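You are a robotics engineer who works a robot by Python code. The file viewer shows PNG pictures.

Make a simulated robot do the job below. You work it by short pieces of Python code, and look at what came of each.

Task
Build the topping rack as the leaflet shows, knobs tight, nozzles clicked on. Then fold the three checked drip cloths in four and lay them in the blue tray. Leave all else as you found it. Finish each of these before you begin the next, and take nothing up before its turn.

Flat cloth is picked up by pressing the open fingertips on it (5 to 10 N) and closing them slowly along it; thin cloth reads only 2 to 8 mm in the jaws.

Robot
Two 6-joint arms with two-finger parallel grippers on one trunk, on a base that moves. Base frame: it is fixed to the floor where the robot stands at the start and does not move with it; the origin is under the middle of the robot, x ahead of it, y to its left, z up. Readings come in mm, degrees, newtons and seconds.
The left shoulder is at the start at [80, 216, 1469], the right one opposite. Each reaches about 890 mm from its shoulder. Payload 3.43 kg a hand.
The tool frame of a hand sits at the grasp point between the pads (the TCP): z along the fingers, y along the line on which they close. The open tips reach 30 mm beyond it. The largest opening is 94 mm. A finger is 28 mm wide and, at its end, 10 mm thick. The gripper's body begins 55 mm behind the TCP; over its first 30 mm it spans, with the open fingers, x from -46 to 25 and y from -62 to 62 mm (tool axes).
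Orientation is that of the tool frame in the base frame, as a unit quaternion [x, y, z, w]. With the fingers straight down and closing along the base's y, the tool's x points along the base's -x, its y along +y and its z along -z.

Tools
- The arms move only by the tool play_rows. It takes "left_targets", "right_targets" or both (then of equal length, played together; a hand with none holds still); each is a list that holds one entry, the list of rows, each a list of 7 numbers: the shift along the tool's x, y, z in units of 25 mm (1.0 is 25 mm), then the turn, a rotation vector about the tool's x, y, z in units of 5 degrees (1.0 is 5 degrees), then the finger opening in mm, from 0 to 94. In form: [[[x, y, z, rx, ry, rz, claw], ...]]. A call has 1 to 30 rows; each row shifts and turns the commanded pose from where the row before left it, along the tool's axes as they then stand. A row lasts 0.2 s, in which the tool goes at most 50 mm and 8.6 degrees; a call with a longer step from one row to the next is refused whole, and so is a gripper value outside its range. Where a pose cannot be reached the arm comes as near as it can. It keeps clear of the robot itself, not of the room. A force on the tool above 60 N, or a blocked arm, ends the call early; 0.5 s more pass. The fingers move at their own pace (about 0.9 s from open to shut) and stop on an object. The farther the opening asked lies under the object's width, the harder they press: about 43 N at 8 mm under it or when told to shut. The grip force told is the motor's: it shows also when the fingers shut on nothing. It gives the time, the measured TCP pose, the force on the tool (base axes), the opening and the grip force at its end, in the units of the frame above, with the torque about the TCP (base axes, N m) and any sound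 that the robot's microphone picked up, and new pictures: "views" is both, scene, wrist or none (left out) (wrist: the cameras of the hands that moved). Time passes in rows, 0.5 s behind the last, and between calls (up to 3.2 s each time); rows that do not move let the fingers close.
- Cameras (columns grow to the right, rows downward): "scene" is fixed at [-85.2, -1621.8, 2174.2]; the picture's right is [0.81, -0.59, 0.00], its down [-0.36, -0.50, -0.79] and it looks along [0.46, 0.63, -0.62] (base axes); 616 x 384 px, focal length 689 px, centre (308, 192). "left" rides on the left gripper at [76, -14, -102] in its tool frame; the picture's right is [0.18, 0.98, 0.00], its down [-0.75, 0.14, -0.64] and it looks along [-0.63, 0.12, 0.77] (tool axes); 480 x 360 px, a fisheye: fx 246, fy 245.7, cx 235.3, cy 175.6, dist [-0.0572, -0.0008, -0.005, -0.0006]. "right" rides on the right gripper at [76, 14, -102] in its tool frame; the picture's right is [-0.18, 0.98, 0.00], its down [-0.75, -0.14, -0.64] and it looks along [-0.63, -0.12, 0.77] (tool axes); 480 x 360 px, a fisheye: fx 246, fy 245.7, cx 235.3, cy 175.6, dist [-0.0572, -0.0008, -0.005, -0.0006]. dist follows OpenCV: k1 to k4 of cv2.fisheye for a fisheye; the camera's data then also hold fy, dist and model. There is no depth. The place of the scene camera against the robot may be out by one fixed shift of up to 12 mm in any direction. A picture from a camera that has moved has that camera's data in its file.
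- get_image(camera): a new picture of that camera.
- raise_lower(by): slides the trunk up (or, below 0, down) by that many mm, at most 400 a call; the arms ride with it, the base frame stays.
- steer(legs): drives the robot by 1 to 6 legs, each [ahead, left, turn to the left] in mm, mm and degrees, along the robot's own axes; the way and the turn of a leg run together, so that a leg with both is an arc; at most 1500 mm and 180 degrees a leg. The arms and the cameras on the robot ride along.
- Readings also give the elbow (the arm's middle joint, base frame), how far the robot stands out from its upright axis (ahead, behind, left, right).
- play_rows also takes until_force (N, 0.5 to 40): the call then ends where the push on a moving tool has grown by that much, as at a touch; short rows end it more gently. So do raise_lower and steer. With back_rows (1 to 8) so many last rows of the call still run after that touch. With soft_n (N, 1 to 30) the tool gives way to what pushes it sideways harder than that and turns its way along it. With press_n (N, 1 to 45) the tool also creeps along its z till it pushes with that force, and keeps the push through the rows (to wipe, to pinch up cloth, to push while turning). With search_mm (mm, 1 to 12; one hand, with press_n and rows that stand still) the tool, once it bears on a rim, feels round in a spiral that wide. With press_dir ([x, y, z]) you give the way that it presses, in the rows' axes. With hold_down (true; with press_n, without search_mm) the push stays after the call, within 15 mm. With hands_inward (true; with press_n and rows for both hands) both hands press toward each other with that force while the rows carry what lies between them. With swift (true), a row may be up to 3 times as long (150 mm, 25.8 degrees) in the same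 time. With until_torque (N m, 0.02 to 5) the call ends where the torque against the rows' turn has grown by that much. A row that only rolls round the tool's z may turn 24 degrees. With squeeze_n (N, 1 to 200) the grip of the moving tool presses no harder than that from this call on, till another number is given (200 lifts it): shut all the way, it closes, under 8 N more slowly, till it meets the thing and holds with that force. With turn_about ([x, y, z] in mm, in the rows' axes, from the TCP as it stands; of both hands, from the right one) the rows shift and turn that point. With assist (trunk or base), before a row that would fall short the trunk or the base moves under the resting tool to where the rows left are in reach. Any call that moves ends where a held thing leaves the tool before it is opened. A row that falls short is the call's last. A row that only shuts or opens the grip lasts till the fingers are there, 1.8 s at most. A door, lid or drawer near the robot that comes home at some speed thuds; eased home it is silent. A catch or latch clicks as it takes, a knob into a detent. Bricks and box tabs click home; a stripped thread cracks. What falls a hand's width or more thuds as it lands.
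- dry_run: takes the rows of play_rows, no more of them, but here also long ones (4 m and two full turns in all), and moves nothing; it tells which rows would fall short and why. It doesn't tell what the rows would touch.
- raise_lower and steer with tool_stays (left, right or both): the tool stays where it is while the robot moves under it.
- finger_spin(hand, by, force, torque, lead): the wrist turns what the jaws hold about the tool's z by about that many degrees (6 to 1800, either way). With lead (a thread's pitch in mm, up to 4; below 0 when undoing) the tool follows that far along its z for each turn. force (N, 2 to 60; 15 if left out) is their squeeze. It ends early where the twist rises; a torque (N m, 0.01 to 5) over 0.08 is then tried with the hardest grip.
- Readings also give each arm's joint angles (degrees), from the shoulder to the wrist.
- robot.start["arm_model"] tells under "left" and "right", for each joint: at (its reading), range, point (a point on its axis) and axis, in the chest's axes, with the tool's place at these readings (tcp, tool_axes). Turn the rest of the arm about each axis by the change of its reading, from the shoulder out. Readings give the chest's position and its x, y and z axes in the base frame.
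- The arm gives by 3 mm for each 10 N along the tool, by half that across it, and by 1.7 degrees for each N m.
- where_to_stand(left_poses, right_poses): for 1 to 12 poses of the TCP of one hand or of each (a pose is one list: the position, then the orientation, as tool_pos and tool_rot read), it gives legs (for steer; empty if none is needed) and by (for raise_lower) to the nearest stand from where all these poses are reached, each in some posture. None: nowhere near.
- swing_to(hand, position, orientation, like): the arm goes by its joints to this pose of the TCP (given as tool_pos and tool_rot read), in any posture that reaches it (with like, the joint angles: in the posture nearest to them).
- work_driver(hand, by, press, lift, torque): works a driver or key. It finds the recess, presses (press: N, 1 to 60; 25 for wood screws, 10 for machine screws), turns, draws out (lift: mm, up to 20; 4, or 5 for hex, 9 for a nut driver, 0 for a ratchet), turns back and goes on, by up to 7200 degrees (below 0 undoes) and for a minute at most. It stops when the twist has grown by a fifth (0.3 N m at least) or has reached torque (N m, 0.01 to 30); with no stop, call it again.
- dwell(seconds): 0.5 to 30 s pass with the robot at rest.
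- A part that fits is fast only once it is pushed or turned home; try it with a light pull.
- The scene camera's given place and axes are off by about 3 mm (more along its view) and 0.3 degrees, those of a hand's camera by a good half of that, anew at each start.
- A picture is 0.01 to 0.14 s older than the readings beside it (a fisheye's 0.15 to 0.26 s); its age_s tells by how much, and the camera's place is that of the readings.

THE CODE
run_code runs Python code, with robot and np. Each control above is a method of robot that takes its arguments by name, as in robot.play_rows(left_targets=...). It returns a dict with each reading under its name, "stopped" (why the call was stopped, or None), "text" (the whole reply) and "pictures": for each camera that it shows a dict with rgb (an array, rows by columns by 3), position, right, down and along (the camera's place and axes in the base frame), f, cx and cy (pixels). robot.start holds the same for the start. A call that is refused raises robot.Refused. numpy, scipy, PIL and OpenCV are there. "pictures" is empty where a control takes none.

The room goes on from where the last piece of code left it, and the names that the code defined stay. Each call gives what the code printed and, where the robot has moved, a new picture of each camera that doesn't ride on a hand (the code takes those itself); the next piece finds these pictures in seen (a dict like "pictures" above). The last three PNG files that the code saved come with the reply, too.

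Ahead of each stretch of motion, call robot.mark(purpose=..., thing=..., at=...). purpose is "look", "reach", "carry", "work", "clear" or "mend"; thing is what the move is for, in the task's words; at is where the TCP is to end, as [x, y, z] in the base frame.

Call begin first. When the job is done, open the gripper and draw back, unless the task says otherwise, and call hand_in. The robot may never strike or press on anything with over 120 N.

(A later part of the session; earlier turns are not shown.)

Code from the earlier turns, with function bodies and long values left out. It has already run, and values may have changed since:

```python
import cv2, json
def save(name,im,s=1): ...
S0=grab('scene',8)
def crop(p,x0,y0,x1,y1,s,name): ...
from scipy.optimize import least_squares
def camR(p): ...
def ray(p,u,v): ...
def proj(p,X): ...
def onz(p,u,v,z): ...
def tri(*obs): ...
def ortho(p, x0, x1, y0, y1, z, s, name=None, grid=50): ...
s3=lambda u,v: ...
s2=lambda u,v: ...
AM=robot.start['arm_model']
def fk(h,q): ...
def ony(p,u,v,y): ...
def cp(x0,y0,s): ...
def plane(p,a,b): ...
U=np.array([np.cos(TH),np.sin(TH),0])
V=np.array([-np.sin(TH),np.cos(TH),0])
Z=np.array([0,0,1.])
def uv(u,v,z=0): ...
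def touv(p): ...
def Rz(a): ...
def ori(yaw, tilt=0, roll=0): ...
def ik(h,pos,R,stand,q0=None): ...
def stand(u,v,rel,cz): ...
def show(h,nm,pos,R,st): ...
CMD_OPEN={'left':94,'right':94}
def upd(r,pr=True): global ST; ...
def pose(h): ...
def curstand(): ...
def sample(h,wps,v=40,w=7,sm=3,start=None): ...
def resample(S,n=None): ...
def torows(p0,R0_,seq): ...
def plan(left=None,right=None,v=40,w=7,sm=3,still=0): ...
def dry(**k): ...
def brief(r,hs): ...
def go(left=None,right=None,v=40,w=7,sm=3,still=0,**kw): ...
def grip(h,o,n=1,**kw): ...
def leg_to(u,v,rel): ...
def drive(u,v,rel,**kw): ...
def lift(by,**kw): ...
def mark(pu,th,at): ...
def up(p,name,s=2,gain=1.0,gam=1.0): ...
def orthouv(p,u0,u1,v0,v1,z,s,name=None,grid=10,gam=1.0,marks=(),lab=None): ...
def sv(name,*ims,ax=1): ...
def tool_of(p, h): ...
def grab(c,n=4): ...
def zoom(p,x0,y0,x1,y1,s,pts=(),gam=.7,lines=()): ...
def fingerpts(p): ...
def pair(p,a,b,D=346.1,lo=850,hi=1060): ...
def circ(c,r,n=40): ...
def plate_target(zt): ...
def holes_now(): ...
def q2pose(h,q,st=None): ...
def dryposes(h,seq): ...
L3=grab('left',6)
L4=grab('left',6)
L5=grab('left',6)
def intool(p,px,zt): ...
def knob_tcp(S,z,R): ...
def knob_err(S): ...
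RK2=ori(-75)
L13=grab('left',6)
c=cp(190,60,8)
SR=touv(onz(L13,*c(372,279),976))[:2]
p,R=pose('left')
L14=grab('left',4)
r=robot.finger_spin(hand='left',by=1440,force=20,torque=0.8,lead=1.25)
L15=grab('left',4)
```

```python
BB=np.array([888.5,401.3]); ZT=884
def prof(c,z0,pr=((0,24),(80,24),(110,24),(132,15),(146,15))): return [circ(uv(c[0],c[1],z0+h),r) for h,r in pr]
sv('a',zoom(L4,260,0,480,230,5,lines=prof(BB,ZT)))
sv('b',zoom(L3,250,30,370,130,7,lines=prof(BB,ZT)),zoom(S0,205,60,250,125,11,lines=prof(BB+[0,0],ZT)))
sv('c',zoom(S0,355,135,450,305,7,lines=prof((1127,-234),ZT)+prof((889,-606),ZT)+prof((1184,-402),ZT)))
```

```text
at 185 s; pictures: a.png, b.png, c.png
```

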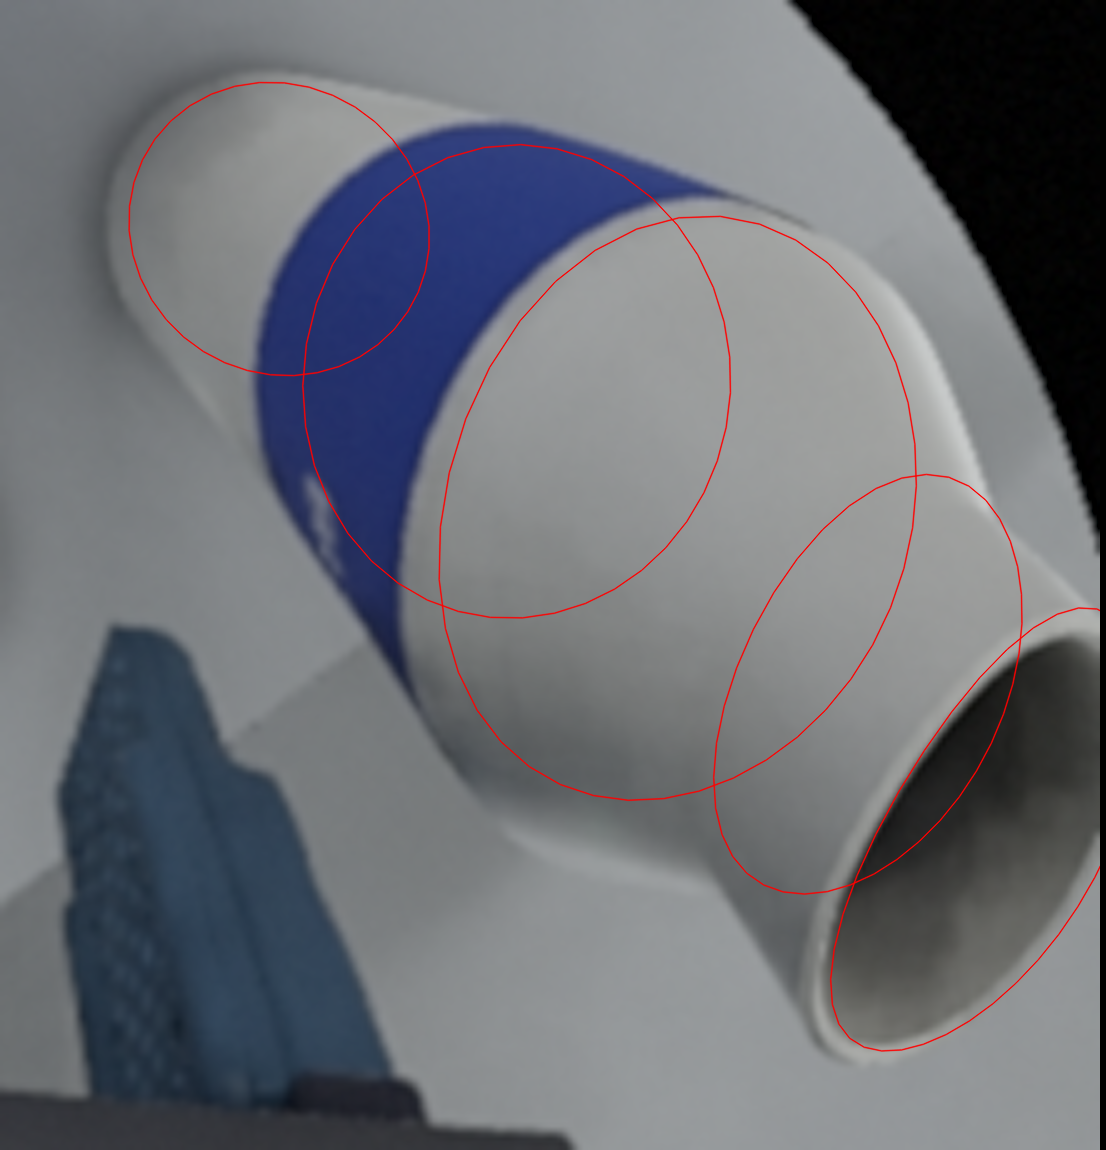

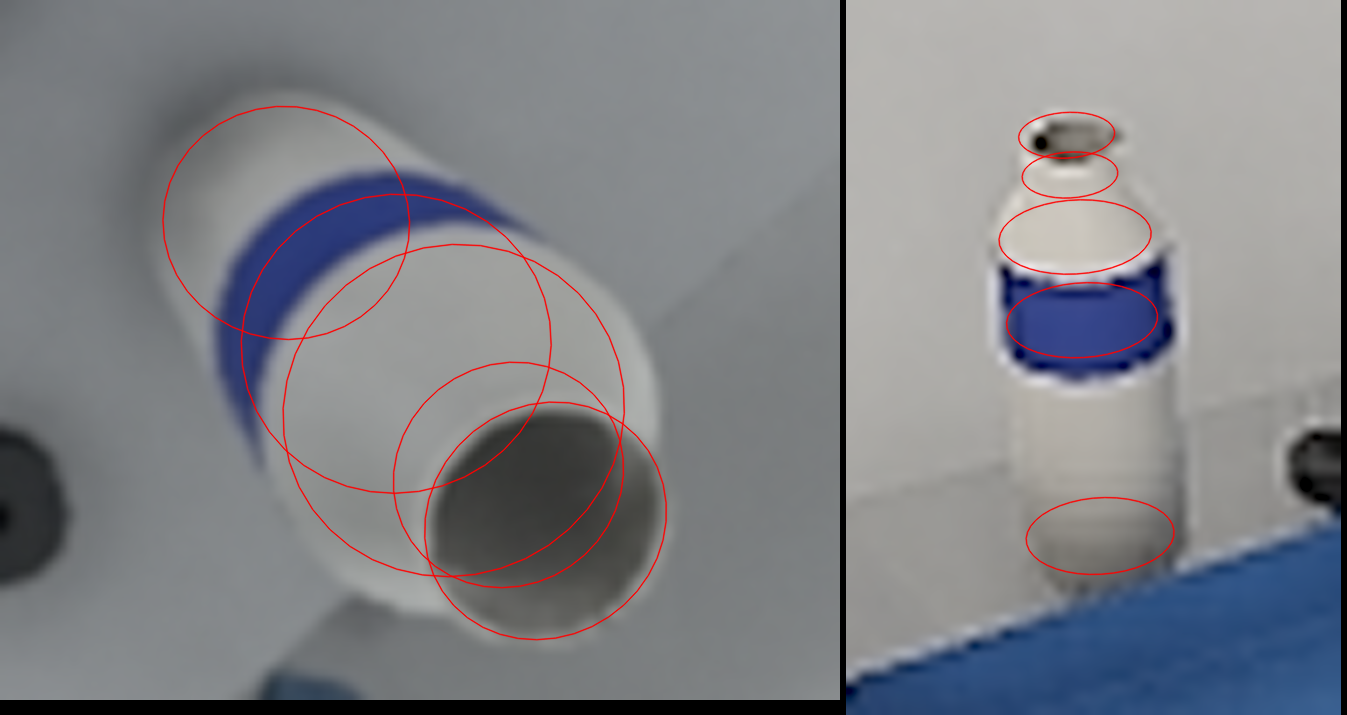

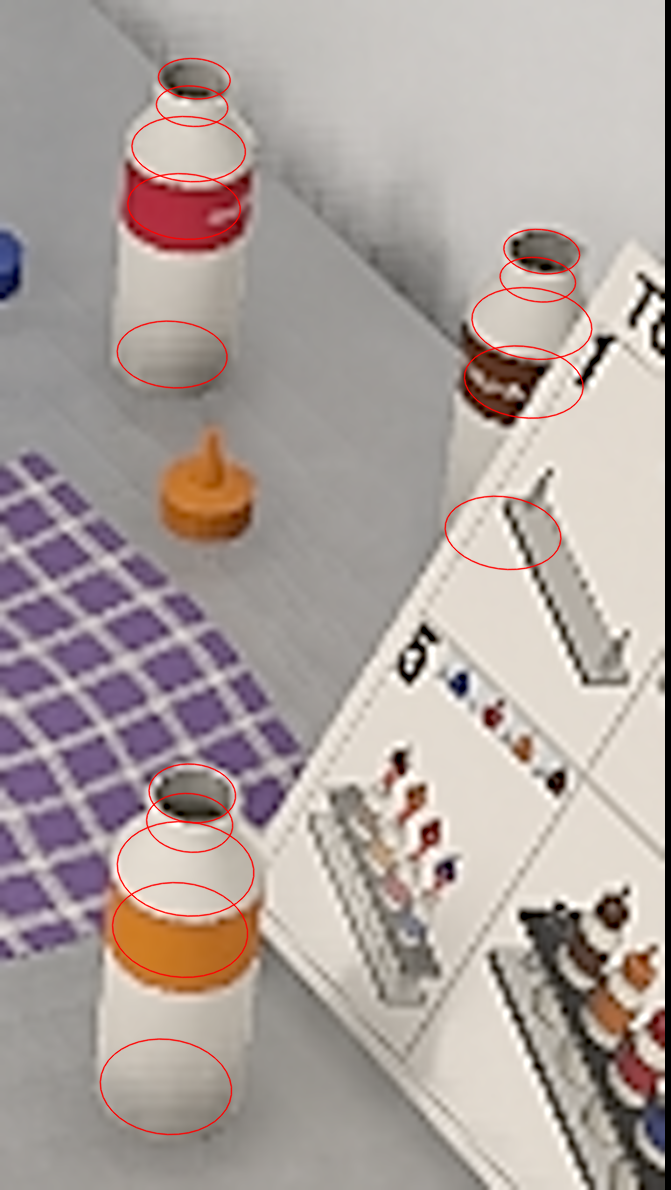

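```python
def rays(p,px): return np.array([ray(p,*q) for q in px])
def band_contour(p,box,fn,th,s=4):
    x0,y0,x1,y1=box; im=cv2.resize(p['flo'][y0:y1,x0:x1].astype(np.float32),None,fx=s,fy=s,interpolation=cv2.INTER_CUBIC)
    m=(fn(im)>th).astype(np.uint8); cs,_=cv2.findContours(m,cv2.RETR_EXTERNAL,cv2.CHAIN_APPROX_NONE); c=max(cs,key=cv2.contourArea)[:,0,:].astype(float)
    c=c[(c[:,0]>2)&(c[:,1]>2)&(c[:,0]<m.shape[1]-3)&(c[:,1]<m.shape[0]-3)]
    q=(c+.5)/s-.5+[x0,y0]; q=q[np.hypot(q[:,0]-p['cx'],q[:,1]-p['cy'])<236]
    return q[::6]
def band_res(p,D,cx,cy,r,z0,z1):
    # distance (mm) of each ray to band boundary: lower arc, upper arc or silhouette
    o=np.asarray(p['position']); c=np.array([cx,cy]); out=[]
    for z in (z0,z1):
        t=(z-o[2])/D[:,2]; X=o[:2]+D[:,:2]*t[:,None]; n=X-c; nn=np.linalg.norm(n,axis=1); n/=nn[:,None]
        tang=np.stack([-n[:,1],n[:,0],0*nn],1); w=np.cross(D,tang); w/=np.linalg.norm(w,axis=1)[:,None]
        out.append((nn-r)*np.abs((w[:,:2]*n).sum(1)))
    d2=D[:,:2]/np.linalg.norm(D[:,:2],axis=1)[:,None]; v_=c-o[:2]
    out.append(np.abs(d2[:,0]*v_[1]-d2[:,1]*v_[0])-r)
    out=np.array(out); return out[np.abs(out).argmin(0),np.arange(len(D))]
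dark=lambda im:-im[...,0]
obs=[]
for p,box in ((L4,(290,10,430,150)),(L3,(265,40,340,110)),(L5,(330,20,480,250))):
    x0,y0,x1,y1=box; sub=p['flo'][y0:y1,x0:x1]; 
    fn=lambda im:np.minimum(im[...,2]-im[...,0]+60,200-im[...,0]*1.4)
    q=band_contour(p,box,fn,80); obs.append((p,rays(p,q),q))
c0=uv(*BB)
s=least_squares(lambda x:np.concatenate([band_res(p,D,*x) for p,D,q in obs]),[c0[0],c0[1],27,958,988],loss='soft_l1',f_scale=.4)
print(touv(s.x[:2]),s.x[2:].round(2).tolist(),np.std(s.fun))
BB=touv(s.x[:2])[:2]; rb=s.x[2]
PRF=((0,rb),(s.x[3]-ZT,rb),(s.x[4]-ZT,rb),(114,rb),(132,15.5),(146,15.5))
im=zoom(L4,260,0,480,230,5,lines=prof(BB,ZT,PRF))
for u_,v_ in obs[0][2]: cv2.circle(im,(int((u_-260+.5)*5),int((v_+.5)*5)),1,(0,255,0),-1)
sv('a',im,zoom(L3,250,30,370,130,6,lines=prof(BB,ZT,PRF)))
```

```text
[889.  403.2   0. ] [27.12, 956.66, 993.48] 0.6824362286893326
at 185 s; pictures: a.png
```

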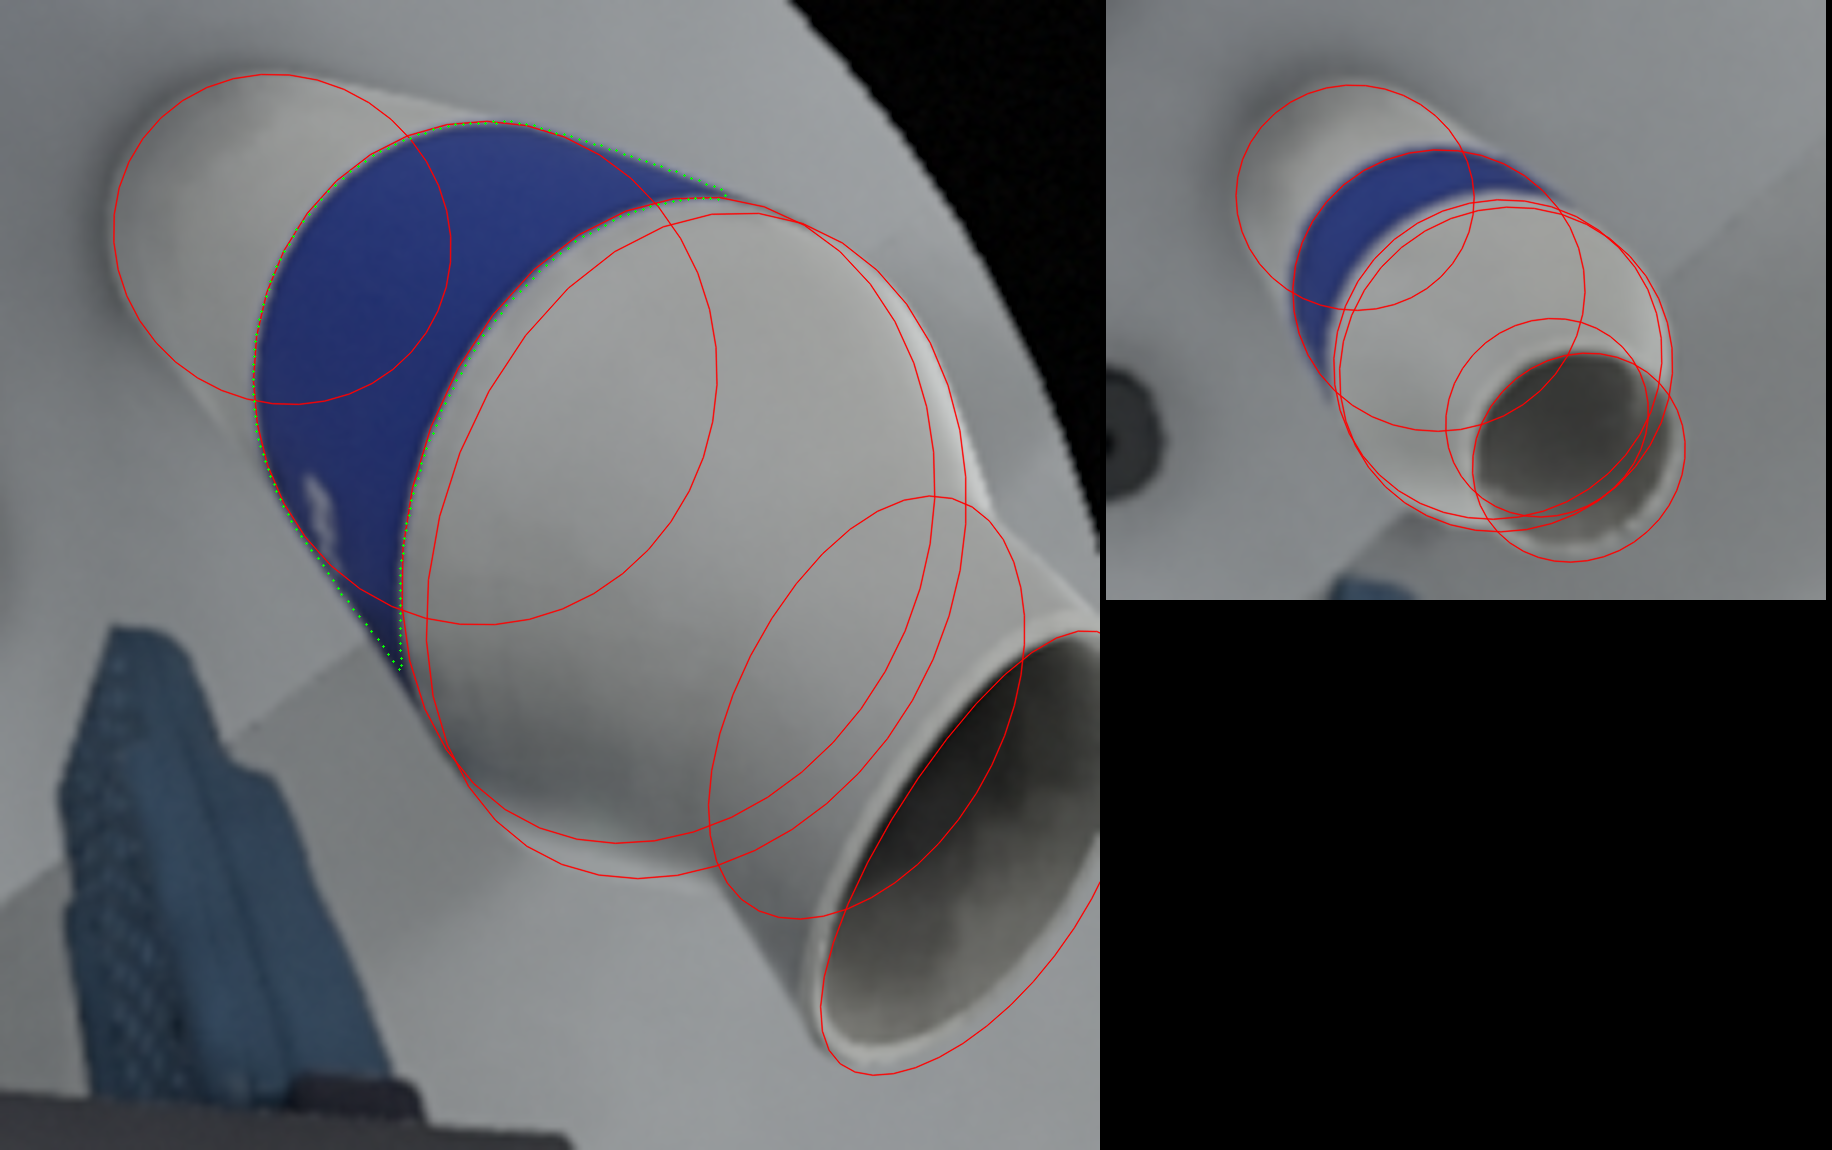

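```python
ZT=881.5
HOLE={'brown':np.array([628.8,251.7]),'orange':np.array([628.6,175.9]),'red':np.array([628.4,100.1]),'blue':np.array([628.2,24.3])}
BOT={'blue':np.array([889.0,403.0]),'red':np.array([1127.,-234]),'brown':np.array([1184.,-402]),'orange':np.array([889.,-606])}
def boxpts(x,y,z,st=6):
    g=np.meshgrid(*[np.linspace(a,b,max(2,int((b-a)/st)+1)) for a,b in (x,y,z)]); return np.stack([a.ravel() for a in g],1)
def gripper_pts(h,o):
    sg=-1 if h=='left' else 1; P_=[]
    for s_ in(-1,1):
        for z,t in(((8,30),10),((-55,8),19)):
            y=sorted((s_*o/2,s_*(o/2+t))); P_.append(boxpts((-14,14),y,z,5))
    P_.append(boxpts((-46,25),(-62,62),(-85,-55))); P_.append(boxpts((-50,35),(-62,62),(-135,-85),10))
    cc_=np.array([76,14*sg,-102])-np.array([-0.63,-0.12*sg,0.77])*14
    d=np.random.RandomState(0).randn(200,3); d/=np.linalg.norm(d,axis=1)[:,None]; P_.append(cc_+d*28)
    return np.concatenate(P_)
def bottle_sdf(X,c,z0,noz=False):
    h=np.array([0,116,134,148]+([148.1,153,153.1,178] if noz else [])); r=np.array([27,27,15.5,15.5]+([19,19,6,3] if noz else []))
    if noz: r[2:4]=19
    hs=np.linspace(0,h[-1],60); rs=np.interp(hs,h,r)
    rho=np.linalg.norm(X[:,:2]-uv(*c)[:2],axis=1); z=X[:,2]-z0
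    return np.sqrt(np.maximum(rho[:,None]-rs,0)**2+(z[:,None]-hs)**2).min()
def clear(h,p,R,o,obst,noz=False):
    X=gripper_pts(h,o)@R.T+p
    return min([bottle_sdf(X,c,z0,noz) for c,z0 in obst]+[999])
def margin(h,p,R,st):
    q,e,el=ik(h,p,R,st)
    return min(q[0]+55,105-q[0],q[3]-27,144-q[3],114-abs(q[5]),165-abs(q[6]))-e*2,q,el
st=curstand(); HG=112
for tilt in (20,25,30):
    for yaw in (-90,-75,-60,-45,-30):
        R=ori(yaw-8.5,tilt); m=[margin('left',uv(*HOLE['blue'],z),R,st) for z in (957+12+HG,893+HG)]
        print(tilt,yaw,[round(a[0],1) for a in m],m[0][1][[0,1,3,4,5,6]])
for tilt in (20,25,30,35):
    print(tilt,[(yaw,round(clear('right',uv(*HOLE['red'],893+HG),ori(yaw-8.5,tilt),62,[(HOLE['blue'],893)])),round(clear('right',uv(*HOLE['red'],893+HG),ori(yaw-8.5,tilt),62,[(HOLE['orange'],893)]))) for yaw in (0,15,30,45,60,75,90)])
```

```text
20 -90 [np.float64(3.9), np.float64(15.9)] [-21.7 -22.5 140.1   8.3 -99.2 -22.1]
20 -75 [np.float64(3.3), np.float64(15.4)] [-27.  -23.4 140.7   1.5 -97.3  -4. ]
20 -60 [np.float64(3.5), np.float64(15.6)] [-32.5 -23.1 140.5  -5.5 -98.1  14.3]
20 -45 [np.float64(4.5), np.float64(16.4)] [ -37.3  -21.6  139.5  -11.8 -101.3   31.8]
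20 -30 [np.float64(6.1), np.float64(14.1)] [ -40.9  -19.2  137.9  -16.8 -106.    48. ]
25 -90 [np.float64(3.2), np.float64(15.5)] [-19.5 -25.8 140.8  11.1 -92.4 -24.3]
25 -75 [np.float64(2.5), np.float64(14.9)] [-26.6 -27.  141.5   2.1 -89.6  -4.5]
25 -60 [np.float64(2.7), np.float64(15.2)] [-34.  -26.5 141.3  -7.3 -90.8  15.8]
25 -45 [np.float64(4.0), np.float64(14.7)] [-40.3 -24.5 140.  -15.4 -95.4  34.6]
25 -30 [np.float64(6.0), np.float64(10.3)] [ -44.7  -21.3  138.   -21.6 -102.    51. ]
30 -90 [np.float64(2.9), np.float64(15.7)] [-17.  -29.  141.1  14.3 -85.6 -27.2]
30 -75 [np.float64(2.1), np.float64(14.9)] [-26.1 -30.5 141.9   2.7 -81.5  -5.1]
30 -60 [np.float64(2.4), np.float64(15.2)] [-35.7 -29.9 141.6  -9.5 -83.2  17.9]
30 -45 [np.float64(3.9), np.float64(11.4)] [-43.6 -27.3 140.1 -19.6 -89.7  38.2]
30 -30 [np.float64(6.2), np.float64(6.3)] [-48.7 -23.3 137.8 -26.6 -98.4  54.5]
20 [(0, 0, 0), (15, 1, 0), (30, 1, 1), (45, 7, 6), (60, 11, 15), (75, 17, 24), (90, 19, 34)]
25 [(0, 0, 0), (15, 0, 0), (30, 0, 0), (45, 3, 4), (60, 5, 13), (75, 12, 22), (90, 15, 32)]
30 [(0, 0, 0), (15, 0, 1), (30, 0, 0), (45, 1, 2), (60, 1, 12), (75, 7, 21), (90, 9, 31)]
35 [(0, 0, 0), (15, 0, 0), (30, 0, 0), (45, 0, 1), (60, 0, 10), (75, 2, 19), (90, 5, 29)]
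at 185 s; pictures: none, as the robot has not moved
```

```python
HG=108; TB=22
RB=ori(21-8.5,TB); gB=uv(*BOT['blue'],ZT+HG); pre=gB-RB[:,2]*85
p,R=pose('left')
kw=dict(left=[(p+Z*45,None,55,22),(uv(740,150,1060),ori(-15,10),75),(pre+Z*8-V*40,ori(8,TB),82),(pre,RB,82,25)])
Q=dry(**kw)
print([round(clear('left',p,R,o,[(BOT['blue'],ZT)])) for p,R,o in Q['left']])
RP=ori(-80-8.5,TB)
print(dryposes('left',[(pre,RB),(gB,RB),(gB+Z*90,RB),(uv(760,200,1080),ori(-30,TB)),(uv(*HOLE['blue'],957+12+HG),RP),(uv(*HOLE['blue'],893+HG),RP)]))
```

```text
rows 17
left hand would fall short: row 11, 12, 13, 14, 15, 16, 17 (row 11: the arm would meet the robot's body; short by 39.0 mm and 4.0 degrees; another posture of the arm reaches the last pose; with assist the robot looks for a place from which the rows are in reach)
[423, 426, 418, 392, 354, 315, 275, 236, 198, 160, 123, 88, 51, 27, 22, 27, 31]
left hand would fall short: row 1, 2, 3, 4, 5 (row 1: the arm would meet the robot's body; short by 215.0 mm and 23.0 degrees; another posture of the arm reaches the last pose; with assist the robot looks for a place from which the rows are in reach)
at 185 s; pictures: scene
```

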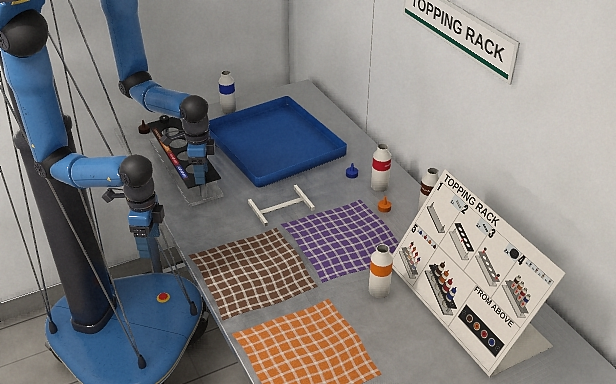

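```python
def dirto(h,st,X):
    x,y,hd,cz=st; sh=Rz(hd)@np.array(AM[h]['point'][1])+[x,y,0]; d=X-sh; return np.degrees(np.arctan2(d[1],d[0]))
def evalB(st,pr=False):
    ms=[]
    for nm,h,tilt,yp in (('blue','left',25,None),('brown','right',38,80),('orange','right',22,85),('red','right',22,85)):
        g=uv(*BOT[nm],ZT+HG); R=ori(dirto(h,st,g),tilt); hp=uv(*HOLE[nm],957+12+HG)
        Rp=ori(dirto(h,st,hp) if yp is None else yp-8.5,tilt)
        for lab,p,R_ in (('pick',g,R),('lift',g+Z*90,R),('hover',hp,Rp),('in',hp-Z*76,Rp)):
            m,q,el=margin(h,p,R_,st); ms.append(m)
            if pr: print(nm,lab,round(m,1),q[[0,1,3,4,5,6]],touv(el))
    return min(ms)
res=[(round(evalB(stand(u_,v_,hd,1508)),1),u_,v_,hd) for u_ in (335,) for v_ in (-140,-110,-80,-50) for hd in (20,27,34,41)]
print(sorted(res)[::-1][:6]); b=max(res); evalB(stand(*b[1:],1508),True)
```

```text
[(np.float64(6.7), 335, -110, 27), (np.float64(5.7), 335, -140, 27), (np.float64(4.1), 335, -110, 34), (np.float64(3.1), 335, -80, 27), (np.float64(2.1), 335, -80, 34), (np.float64(-2.2), 335, -50, 34)]
blue pick 20.9 [ -0.9  36.9  47.9  -0.  -59.8  -0. ] [ 530.1  227.1 1240.7]
blue lift 37.1 [ -0.9  35.8  66.2  -0.  -76.9  -0. ] [ 525.3  224.7 1235.8]
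blue hover 11.6 [-43.4 -13.9 131.7   0.  -92.8  -0. ] [ 258.9  132.8 1147.6]
blue in 11.6 [-43.4 -17.  120.1   0.  -78.1  -0. ] [ 240.2  138.3 1150.9]
brown pick 8.4 [ 38.3  41.3  35.4  -0.  -38.7   0. ] [ 765.6 -318.2 1260.2]
brown lift 32.6 [ 38.3  37.   59.6  -0.  -58.6  -0. ] [ 746.8 -314.4 1241. ]
brown hover 6.7 [-48.3   9.7 101.7   3.  -73.5  -4.5] [ 528.6 -171.7 1157.2]
brown in 6.7 [-48.3   8.   90.1   3.3 -60.2  -5.3] [ 525.9 -181.8 1154.4]
orange pick 36.5 [ 68.5  13.   86.5  -0.  -77.5  -0. ] [ 592.2 -343.7 1163.4]
orange lift 21.1 [ 68.5  15.7  99.3  -0.  -92.9  -0. ] [ 604.  -354.2 1169.2]
orange hover 9.9 [-45.1   7.6 109.7   4.8 -95.8 -11.5] [ 530.  -185.1 1153.9]
orange in 9.9 [-45.1   4.7  99.3   4.8 -82.5 -12.6] [ 524.5 -202.3 1150.1]
red pick 27.7 [ 24.1  33.5  54.7  -0.  -66.2  -0. ] [ 734.5 -254.  1226.4]
red lift 31.5 [ 24.1  33.4  71.1  -0.  -82.5  -0. ] [ 734.  -254.1 1226. ]
red hover 14.1 [-40.9  -3.1 122.3   6.4 -98.1 -15. ] [ 510.5 -249.8 1144.3]
red in 14.1 [-40.9  -6.4 111.5   6.4 -84.  -16.6] [ 502.6 -269.3 1143.9]
at 185 s; pictures: none, as the robot has not moved
```

```python
p,R=pose('left')
mark('clear','second knob',p+Z*42)
go(left=[(p+Z*42,None,60,22)])
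mark('reach','blue bottle',gB)
drive(335,-110,27)
L16=grab('left',4); R12=grab('right',4)
sv('a',zoom(L16,0,0,480,360,2.5,gam=.7)); sv('b',zoom(R12,0,0,480,360,2.5,gam=.8))
```

```text
t 185.9 stopped: None | chest z 1508.0
  left uv [ 629.1  -35.9 1032.5] tool_pos=[616.9, -128.5, 1032.5] force=[-0.9, 0.7, -1.1] moment=[-0.24, -0.29, -0.11] opening=60.4 grasp_force=0.0 joint angles=[-31.5, -3.9, 0.0, 117.6, 0.1, -113.8, 48.1]
  >> left joints allow a turn about the tool's z of: [220.0, -120.0]
t 189.6 stopped: None | chest z 1508.0
  left uv [ 620.7   97.  1032.2] tool_pos=[628.2, 4.2, 1032.2] force=[-0.6, 2.5, -0.3] moment=[-0.23, -0.22, -0.07] opening=60.4 grasp_force=0.0 joint angles=[-31.5, -4.0, 0.0, 117.6, 0.1, -113.8, 48.1]
  right uv [ 796.7 -208.9 1031.2] tool_pos=[757.1, -324.4, 1031.2] force=[0.1, -1.7, -0.5] moment=[0.21, -0.28, -0.09] opening=69.4 grasp_force=0.2 joint angles=[17.1, -7.6, 0.0, 121.0, -0.3, -113.3, -28.3]
base uv [ 334.9 -114.2] rel 27.9
at 190 s; pictures: scene, a.png, b.png
```

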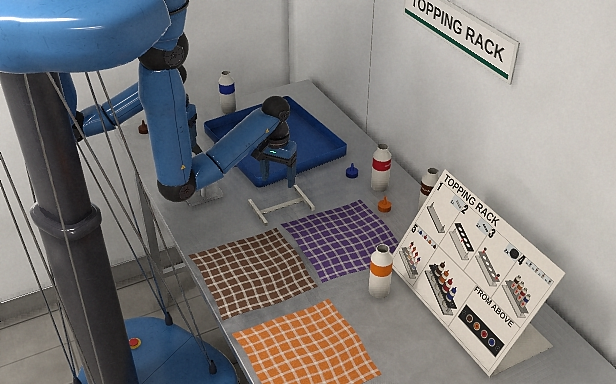

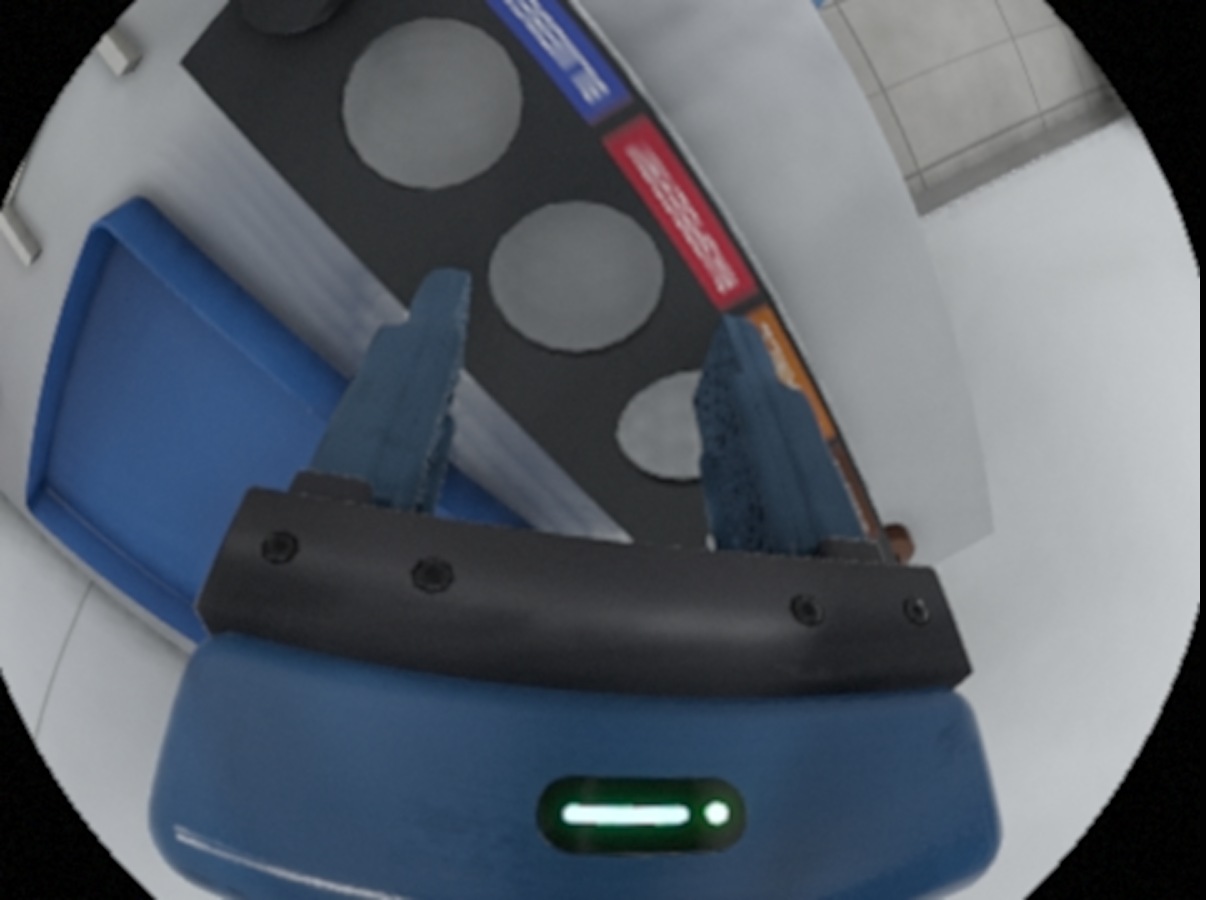

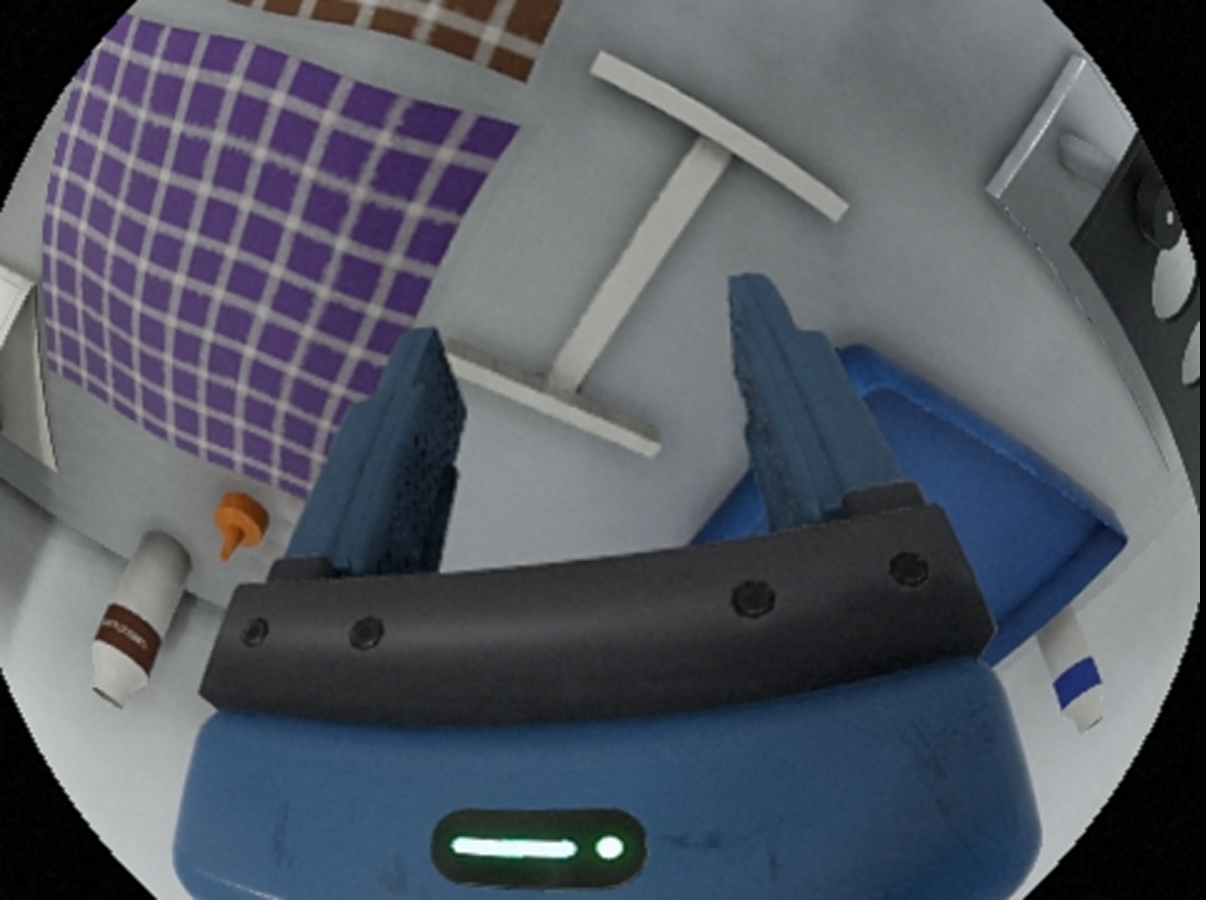

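```python
TB=25; st=curstand()
yb=dirto('left',st,gB); RB=ori(yb,TB); pre=gB-RB[:,2]*85
kw=dict(left=[(uv(740,250,1075),ori(yb+5,15),80),(pre,RB,82)])
Q=dry(**kw)
print([round(clear('left',p,R,o,[(BOT['blue'],ZT)])) for p,R,o in Q['left']])
hp=uv(*HOLE['blue'],957+12+HG); RP=ori(dirto('left',st,hp)+5,TB)
print(dryposes('left',[(pre,RB),(gB,RB),(gB+Z*90,RB),(uv(760,200,1080),ori(0,TB)),(hp,RP),(hp-Z*76,RP)]))
sv('a',orthouv(L16,560,700,-60,220,955,5,gam=.6,marks=[(*c,28) for c in HOLE.values()]))
```

```text
rows 12
every row is in reach
[336, 314, 284, 248, 211, 175, 140, 105, 71, 42, 31, 31]
every row is in reach
at 190 s; pictures: scene, a.png
```

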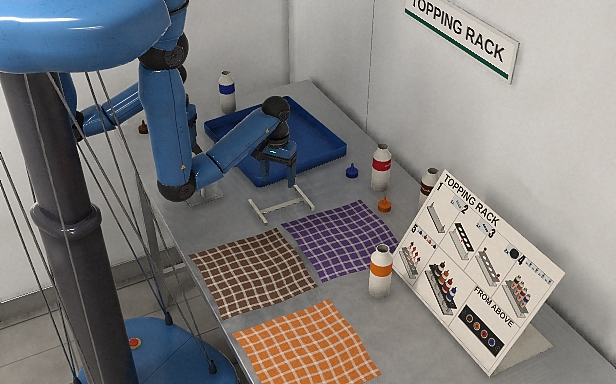

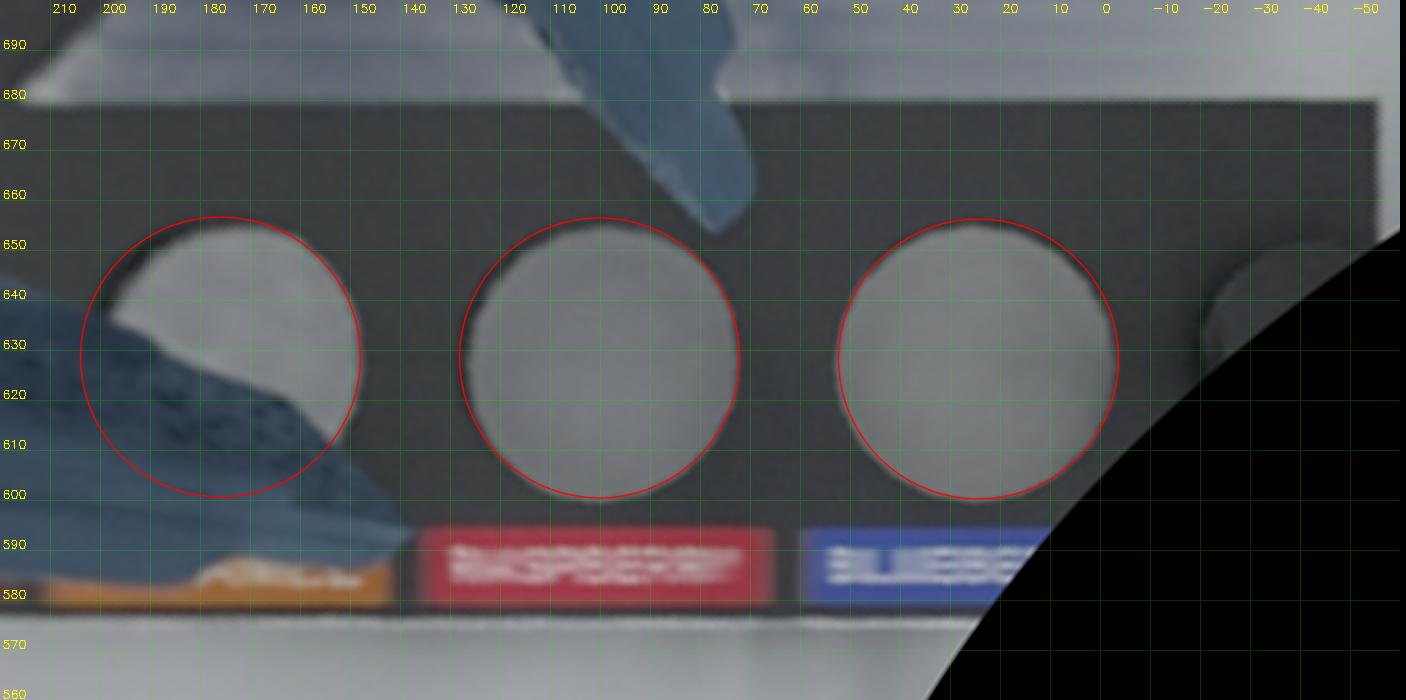

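```python
go(**kw)
L17=grab('left',5)
PRF=((0,27),(75,27),(112,27),(133,15.5),(147.5,15.5))
sv('a',zoom(L17,120,0,360,220,5,lines=prof(BOT['blue'],ZT,PRF)))
```

```text
t 192.6 stopped: None | chest z 1508.0
  left uv [ 856.8  386.6 1067.5] tool_pos=[904.5, 255.7, 1067.5] force=[0.5, 0.7, 0.7] moment=[-0.05, -0.18, -0.12] opening=81.4 grasp_force=0.1 joint angles=[-1.9, 29.7, 0.0, 74.5, -0.1, -79.3, -0.1]
  >> left joints allow a turn about the tool's z of: [170.0, -170.0]
at 193 s; pictures: scene, a.png
```

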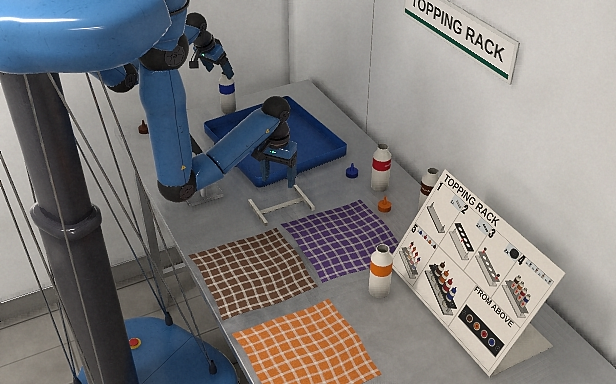

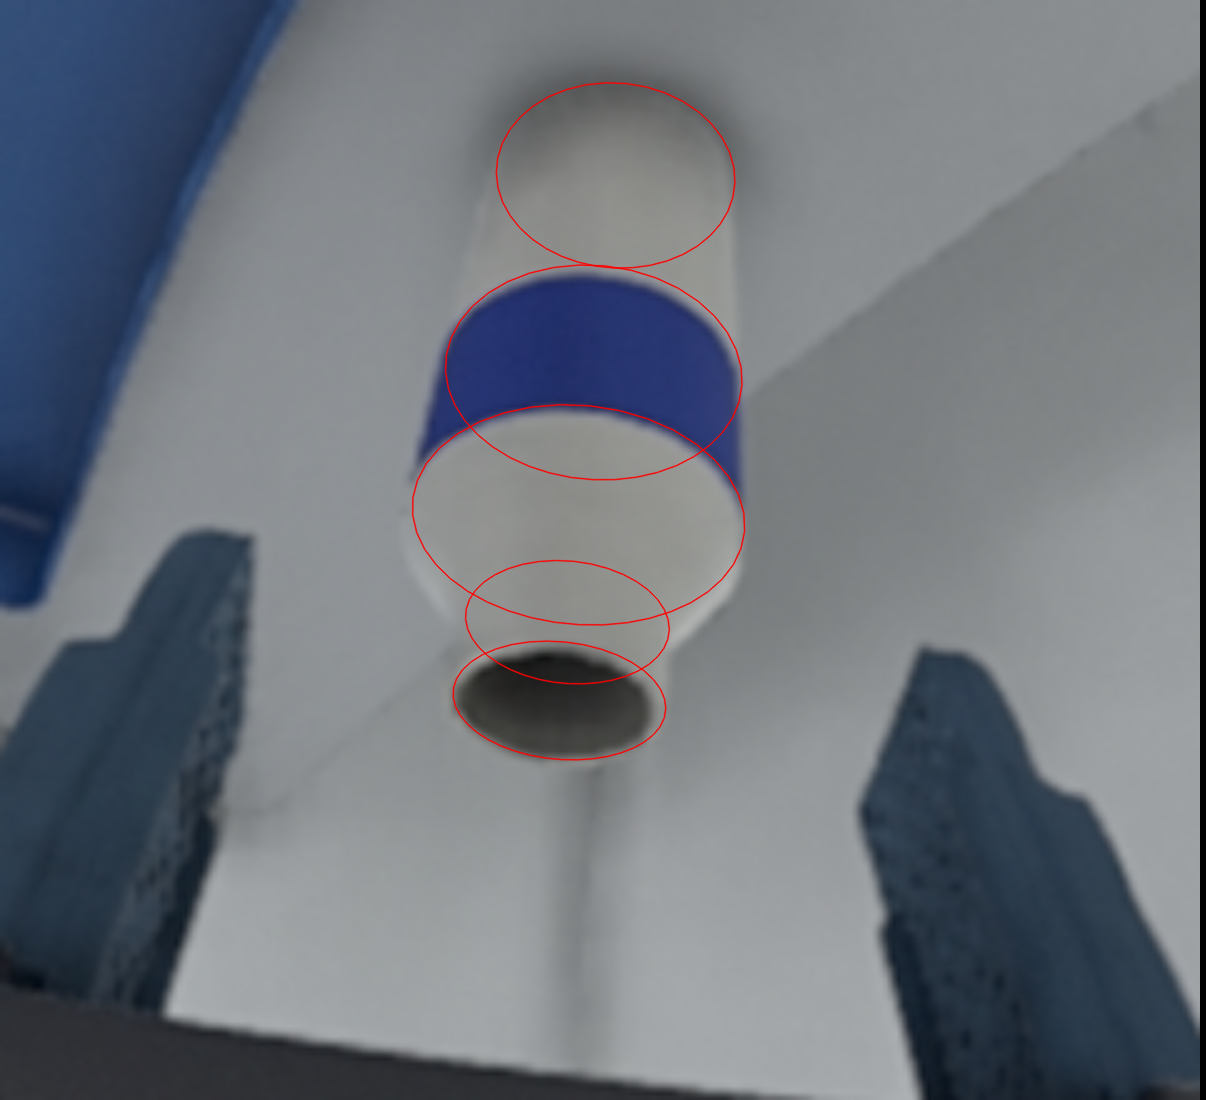

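```python
gB=uv(*(BOT['blue']+[0.9,-0.5]),ZT+HG)
go(left=[(gB-RB[:,2]*30,RB,72,25),(gB,RB,66,15)],sm=2)
L18=grab('left',4)
grip('left',0,squeeze_n=15)
L19=grab('left',4)
sv('a',*[zoom(p,120,0,360,220,3.5,lines=prof(BOT['blue']+[0.9,-0.5],ZT,PRF)) for p in (L18,L19)])
```

```text
t 194.2 stopped: None | chest z 1508.0
  left uv [890.3 402.5 989.3] tool_pos=[940.0, 266.5, 989.3] force=[-2.5, 0.5, -0.9] moment=[0.12, -0.58, -0.09] opening=67.4 grasp_force=0.0 joint angles=[-1.8, 38.1, 0.0, 45.9, 0.3, -58.9, -0.1]
  >> left joints allow a turn about the tool's z of: [170.0, -170.0]
t 195.8 stopped: None | chest z 1508.0
  left uv [890.6 402.  989.7] tool_pos=[940.2, 266.0, 989.7] force=[-1.5, 0.7, 3.0] moment=[0.02, -0.22, -0.22] opening=55.0 grasp_force=12.1 joint angles=[-1.9, 38.3, 0.0, 45.5, 0.3, -58.8, -0.1]
  >> left joints allow a turn about the tool's z of: [170.0, -170.0]
at 196 s; pictures: scene, a.png
```

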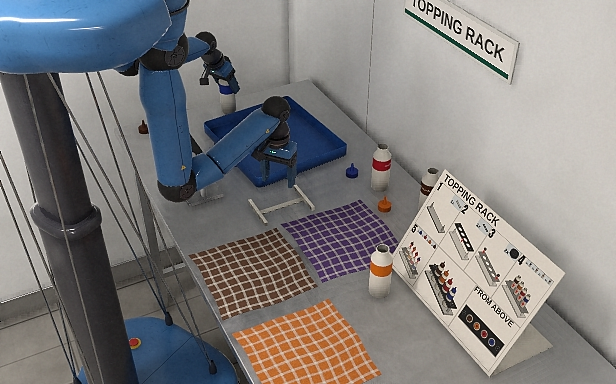

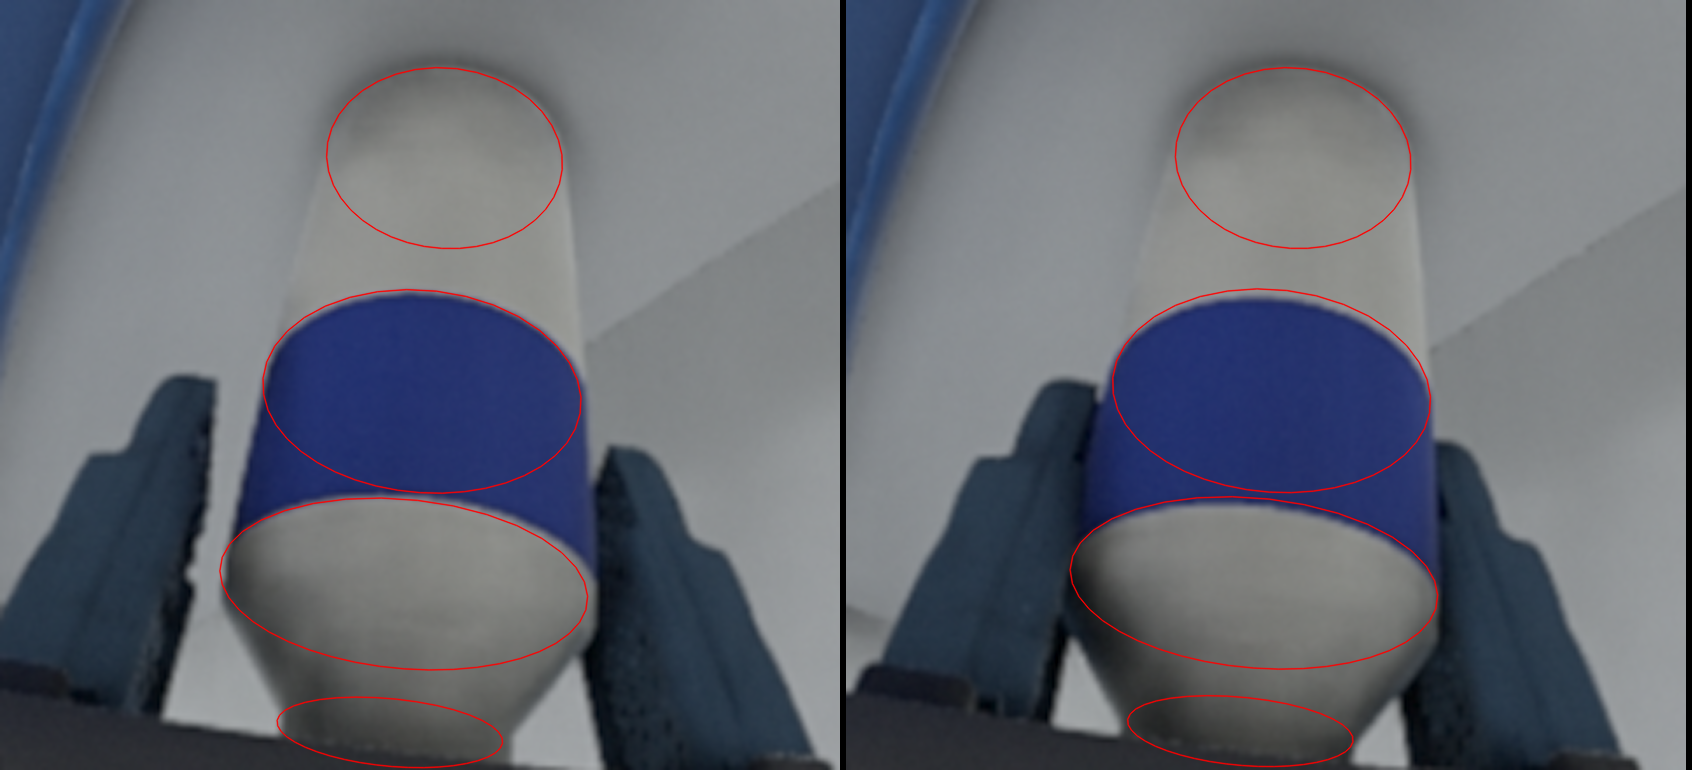

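```python
HELD={}
def hold_bottle(h,c):
    t,R=pose(h); HELD[h]=(R.T@(uv(*c,ZT)-t),R.T@Z,R.copy())
def held_target(h,c,zb,yaw):
    BT,AX,R0_=HELD[h]; y0=np.degrees(np.arctan2(-R0_[0,1],R0_[1,1])); R=Rz(yaw-y0)@R0_
    return uv(*c,zb)-R@BT,R
def held_now(h,c=None):
    t,R=pose(h); BT,AX,_=HELD[h]; b=touv(t+R@BT); a=R@AX
    print('bottom',b,'lean deg u,v',np.degrees([a@U,a@V]).round(2).tolist(),'' if c is None else ('err',(b[:2]-c).round(2).tolist())); return b
def held_lines(h,p,pr=PRF):
    t,R=p['tool']; BT,AX,_=HELD[h]; a=R@AX; e1=np.cross(a,V); e1/=np.linalg.norm(e1); e2=np.cross(a,e1); an=np.linspace(0,2*np.pi,48)[:,None]
    return [t+R@BT+a*hh+r*(np.cos(an)*e1+np.sin(an)*e2) for hh,r in pr]
PRF=((0,27.3),(76,27.3),(113,27.3))
hold_bottle('left',BOT['blue']+[1.2,-0.6])
hp,RP=held_target('left',HOLE['blue'],966,dirto('left',curstand(),uv(*HOLE['blue']))+5)
p,R=pose('left')
kw=dict(left=[(p+Z*100-U*10,None,0,28),(hp+Z*12+uv(25,35),RP,0,36),(hp,RP,0,15)],sm=4)
dry(**kw)
mark('carry','blue bottle',hp-Z*73)
go(**kw)
held_now('left',HOLE['blue'])
L20=grab('left',6)
sv('a',zoom(L20,150,0,340,130,8,lines=held_lines('left',L20)+[circ(uv(*HOLE['blue'],955),28.3)]))
```

```text
rows 22
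every row is in reach
t 200.5 stopped: None | chest z 1508.0
  left uv [ 626.9   24.1 1071.7] tool_pos=[623.6, -68.8, 1071.7] force=[-0.2, -0.5, 1.8] moment=[0.31, -0.16, -0.08] opening=54.9 grasp_force=12.1 joint angles=[-45.5, -13.9, 0.0, 130.7, -2.7, -92.0, 5.8]
  >> left joints allow a turn about the tool's z of: [170.0, -160.0]
bottom [626.9  25.  963.5] lean deg u,v [-0.05, -0.22] ('err', [-1.26, 0.74])
at 201 s; pictures: scene, a.png
```

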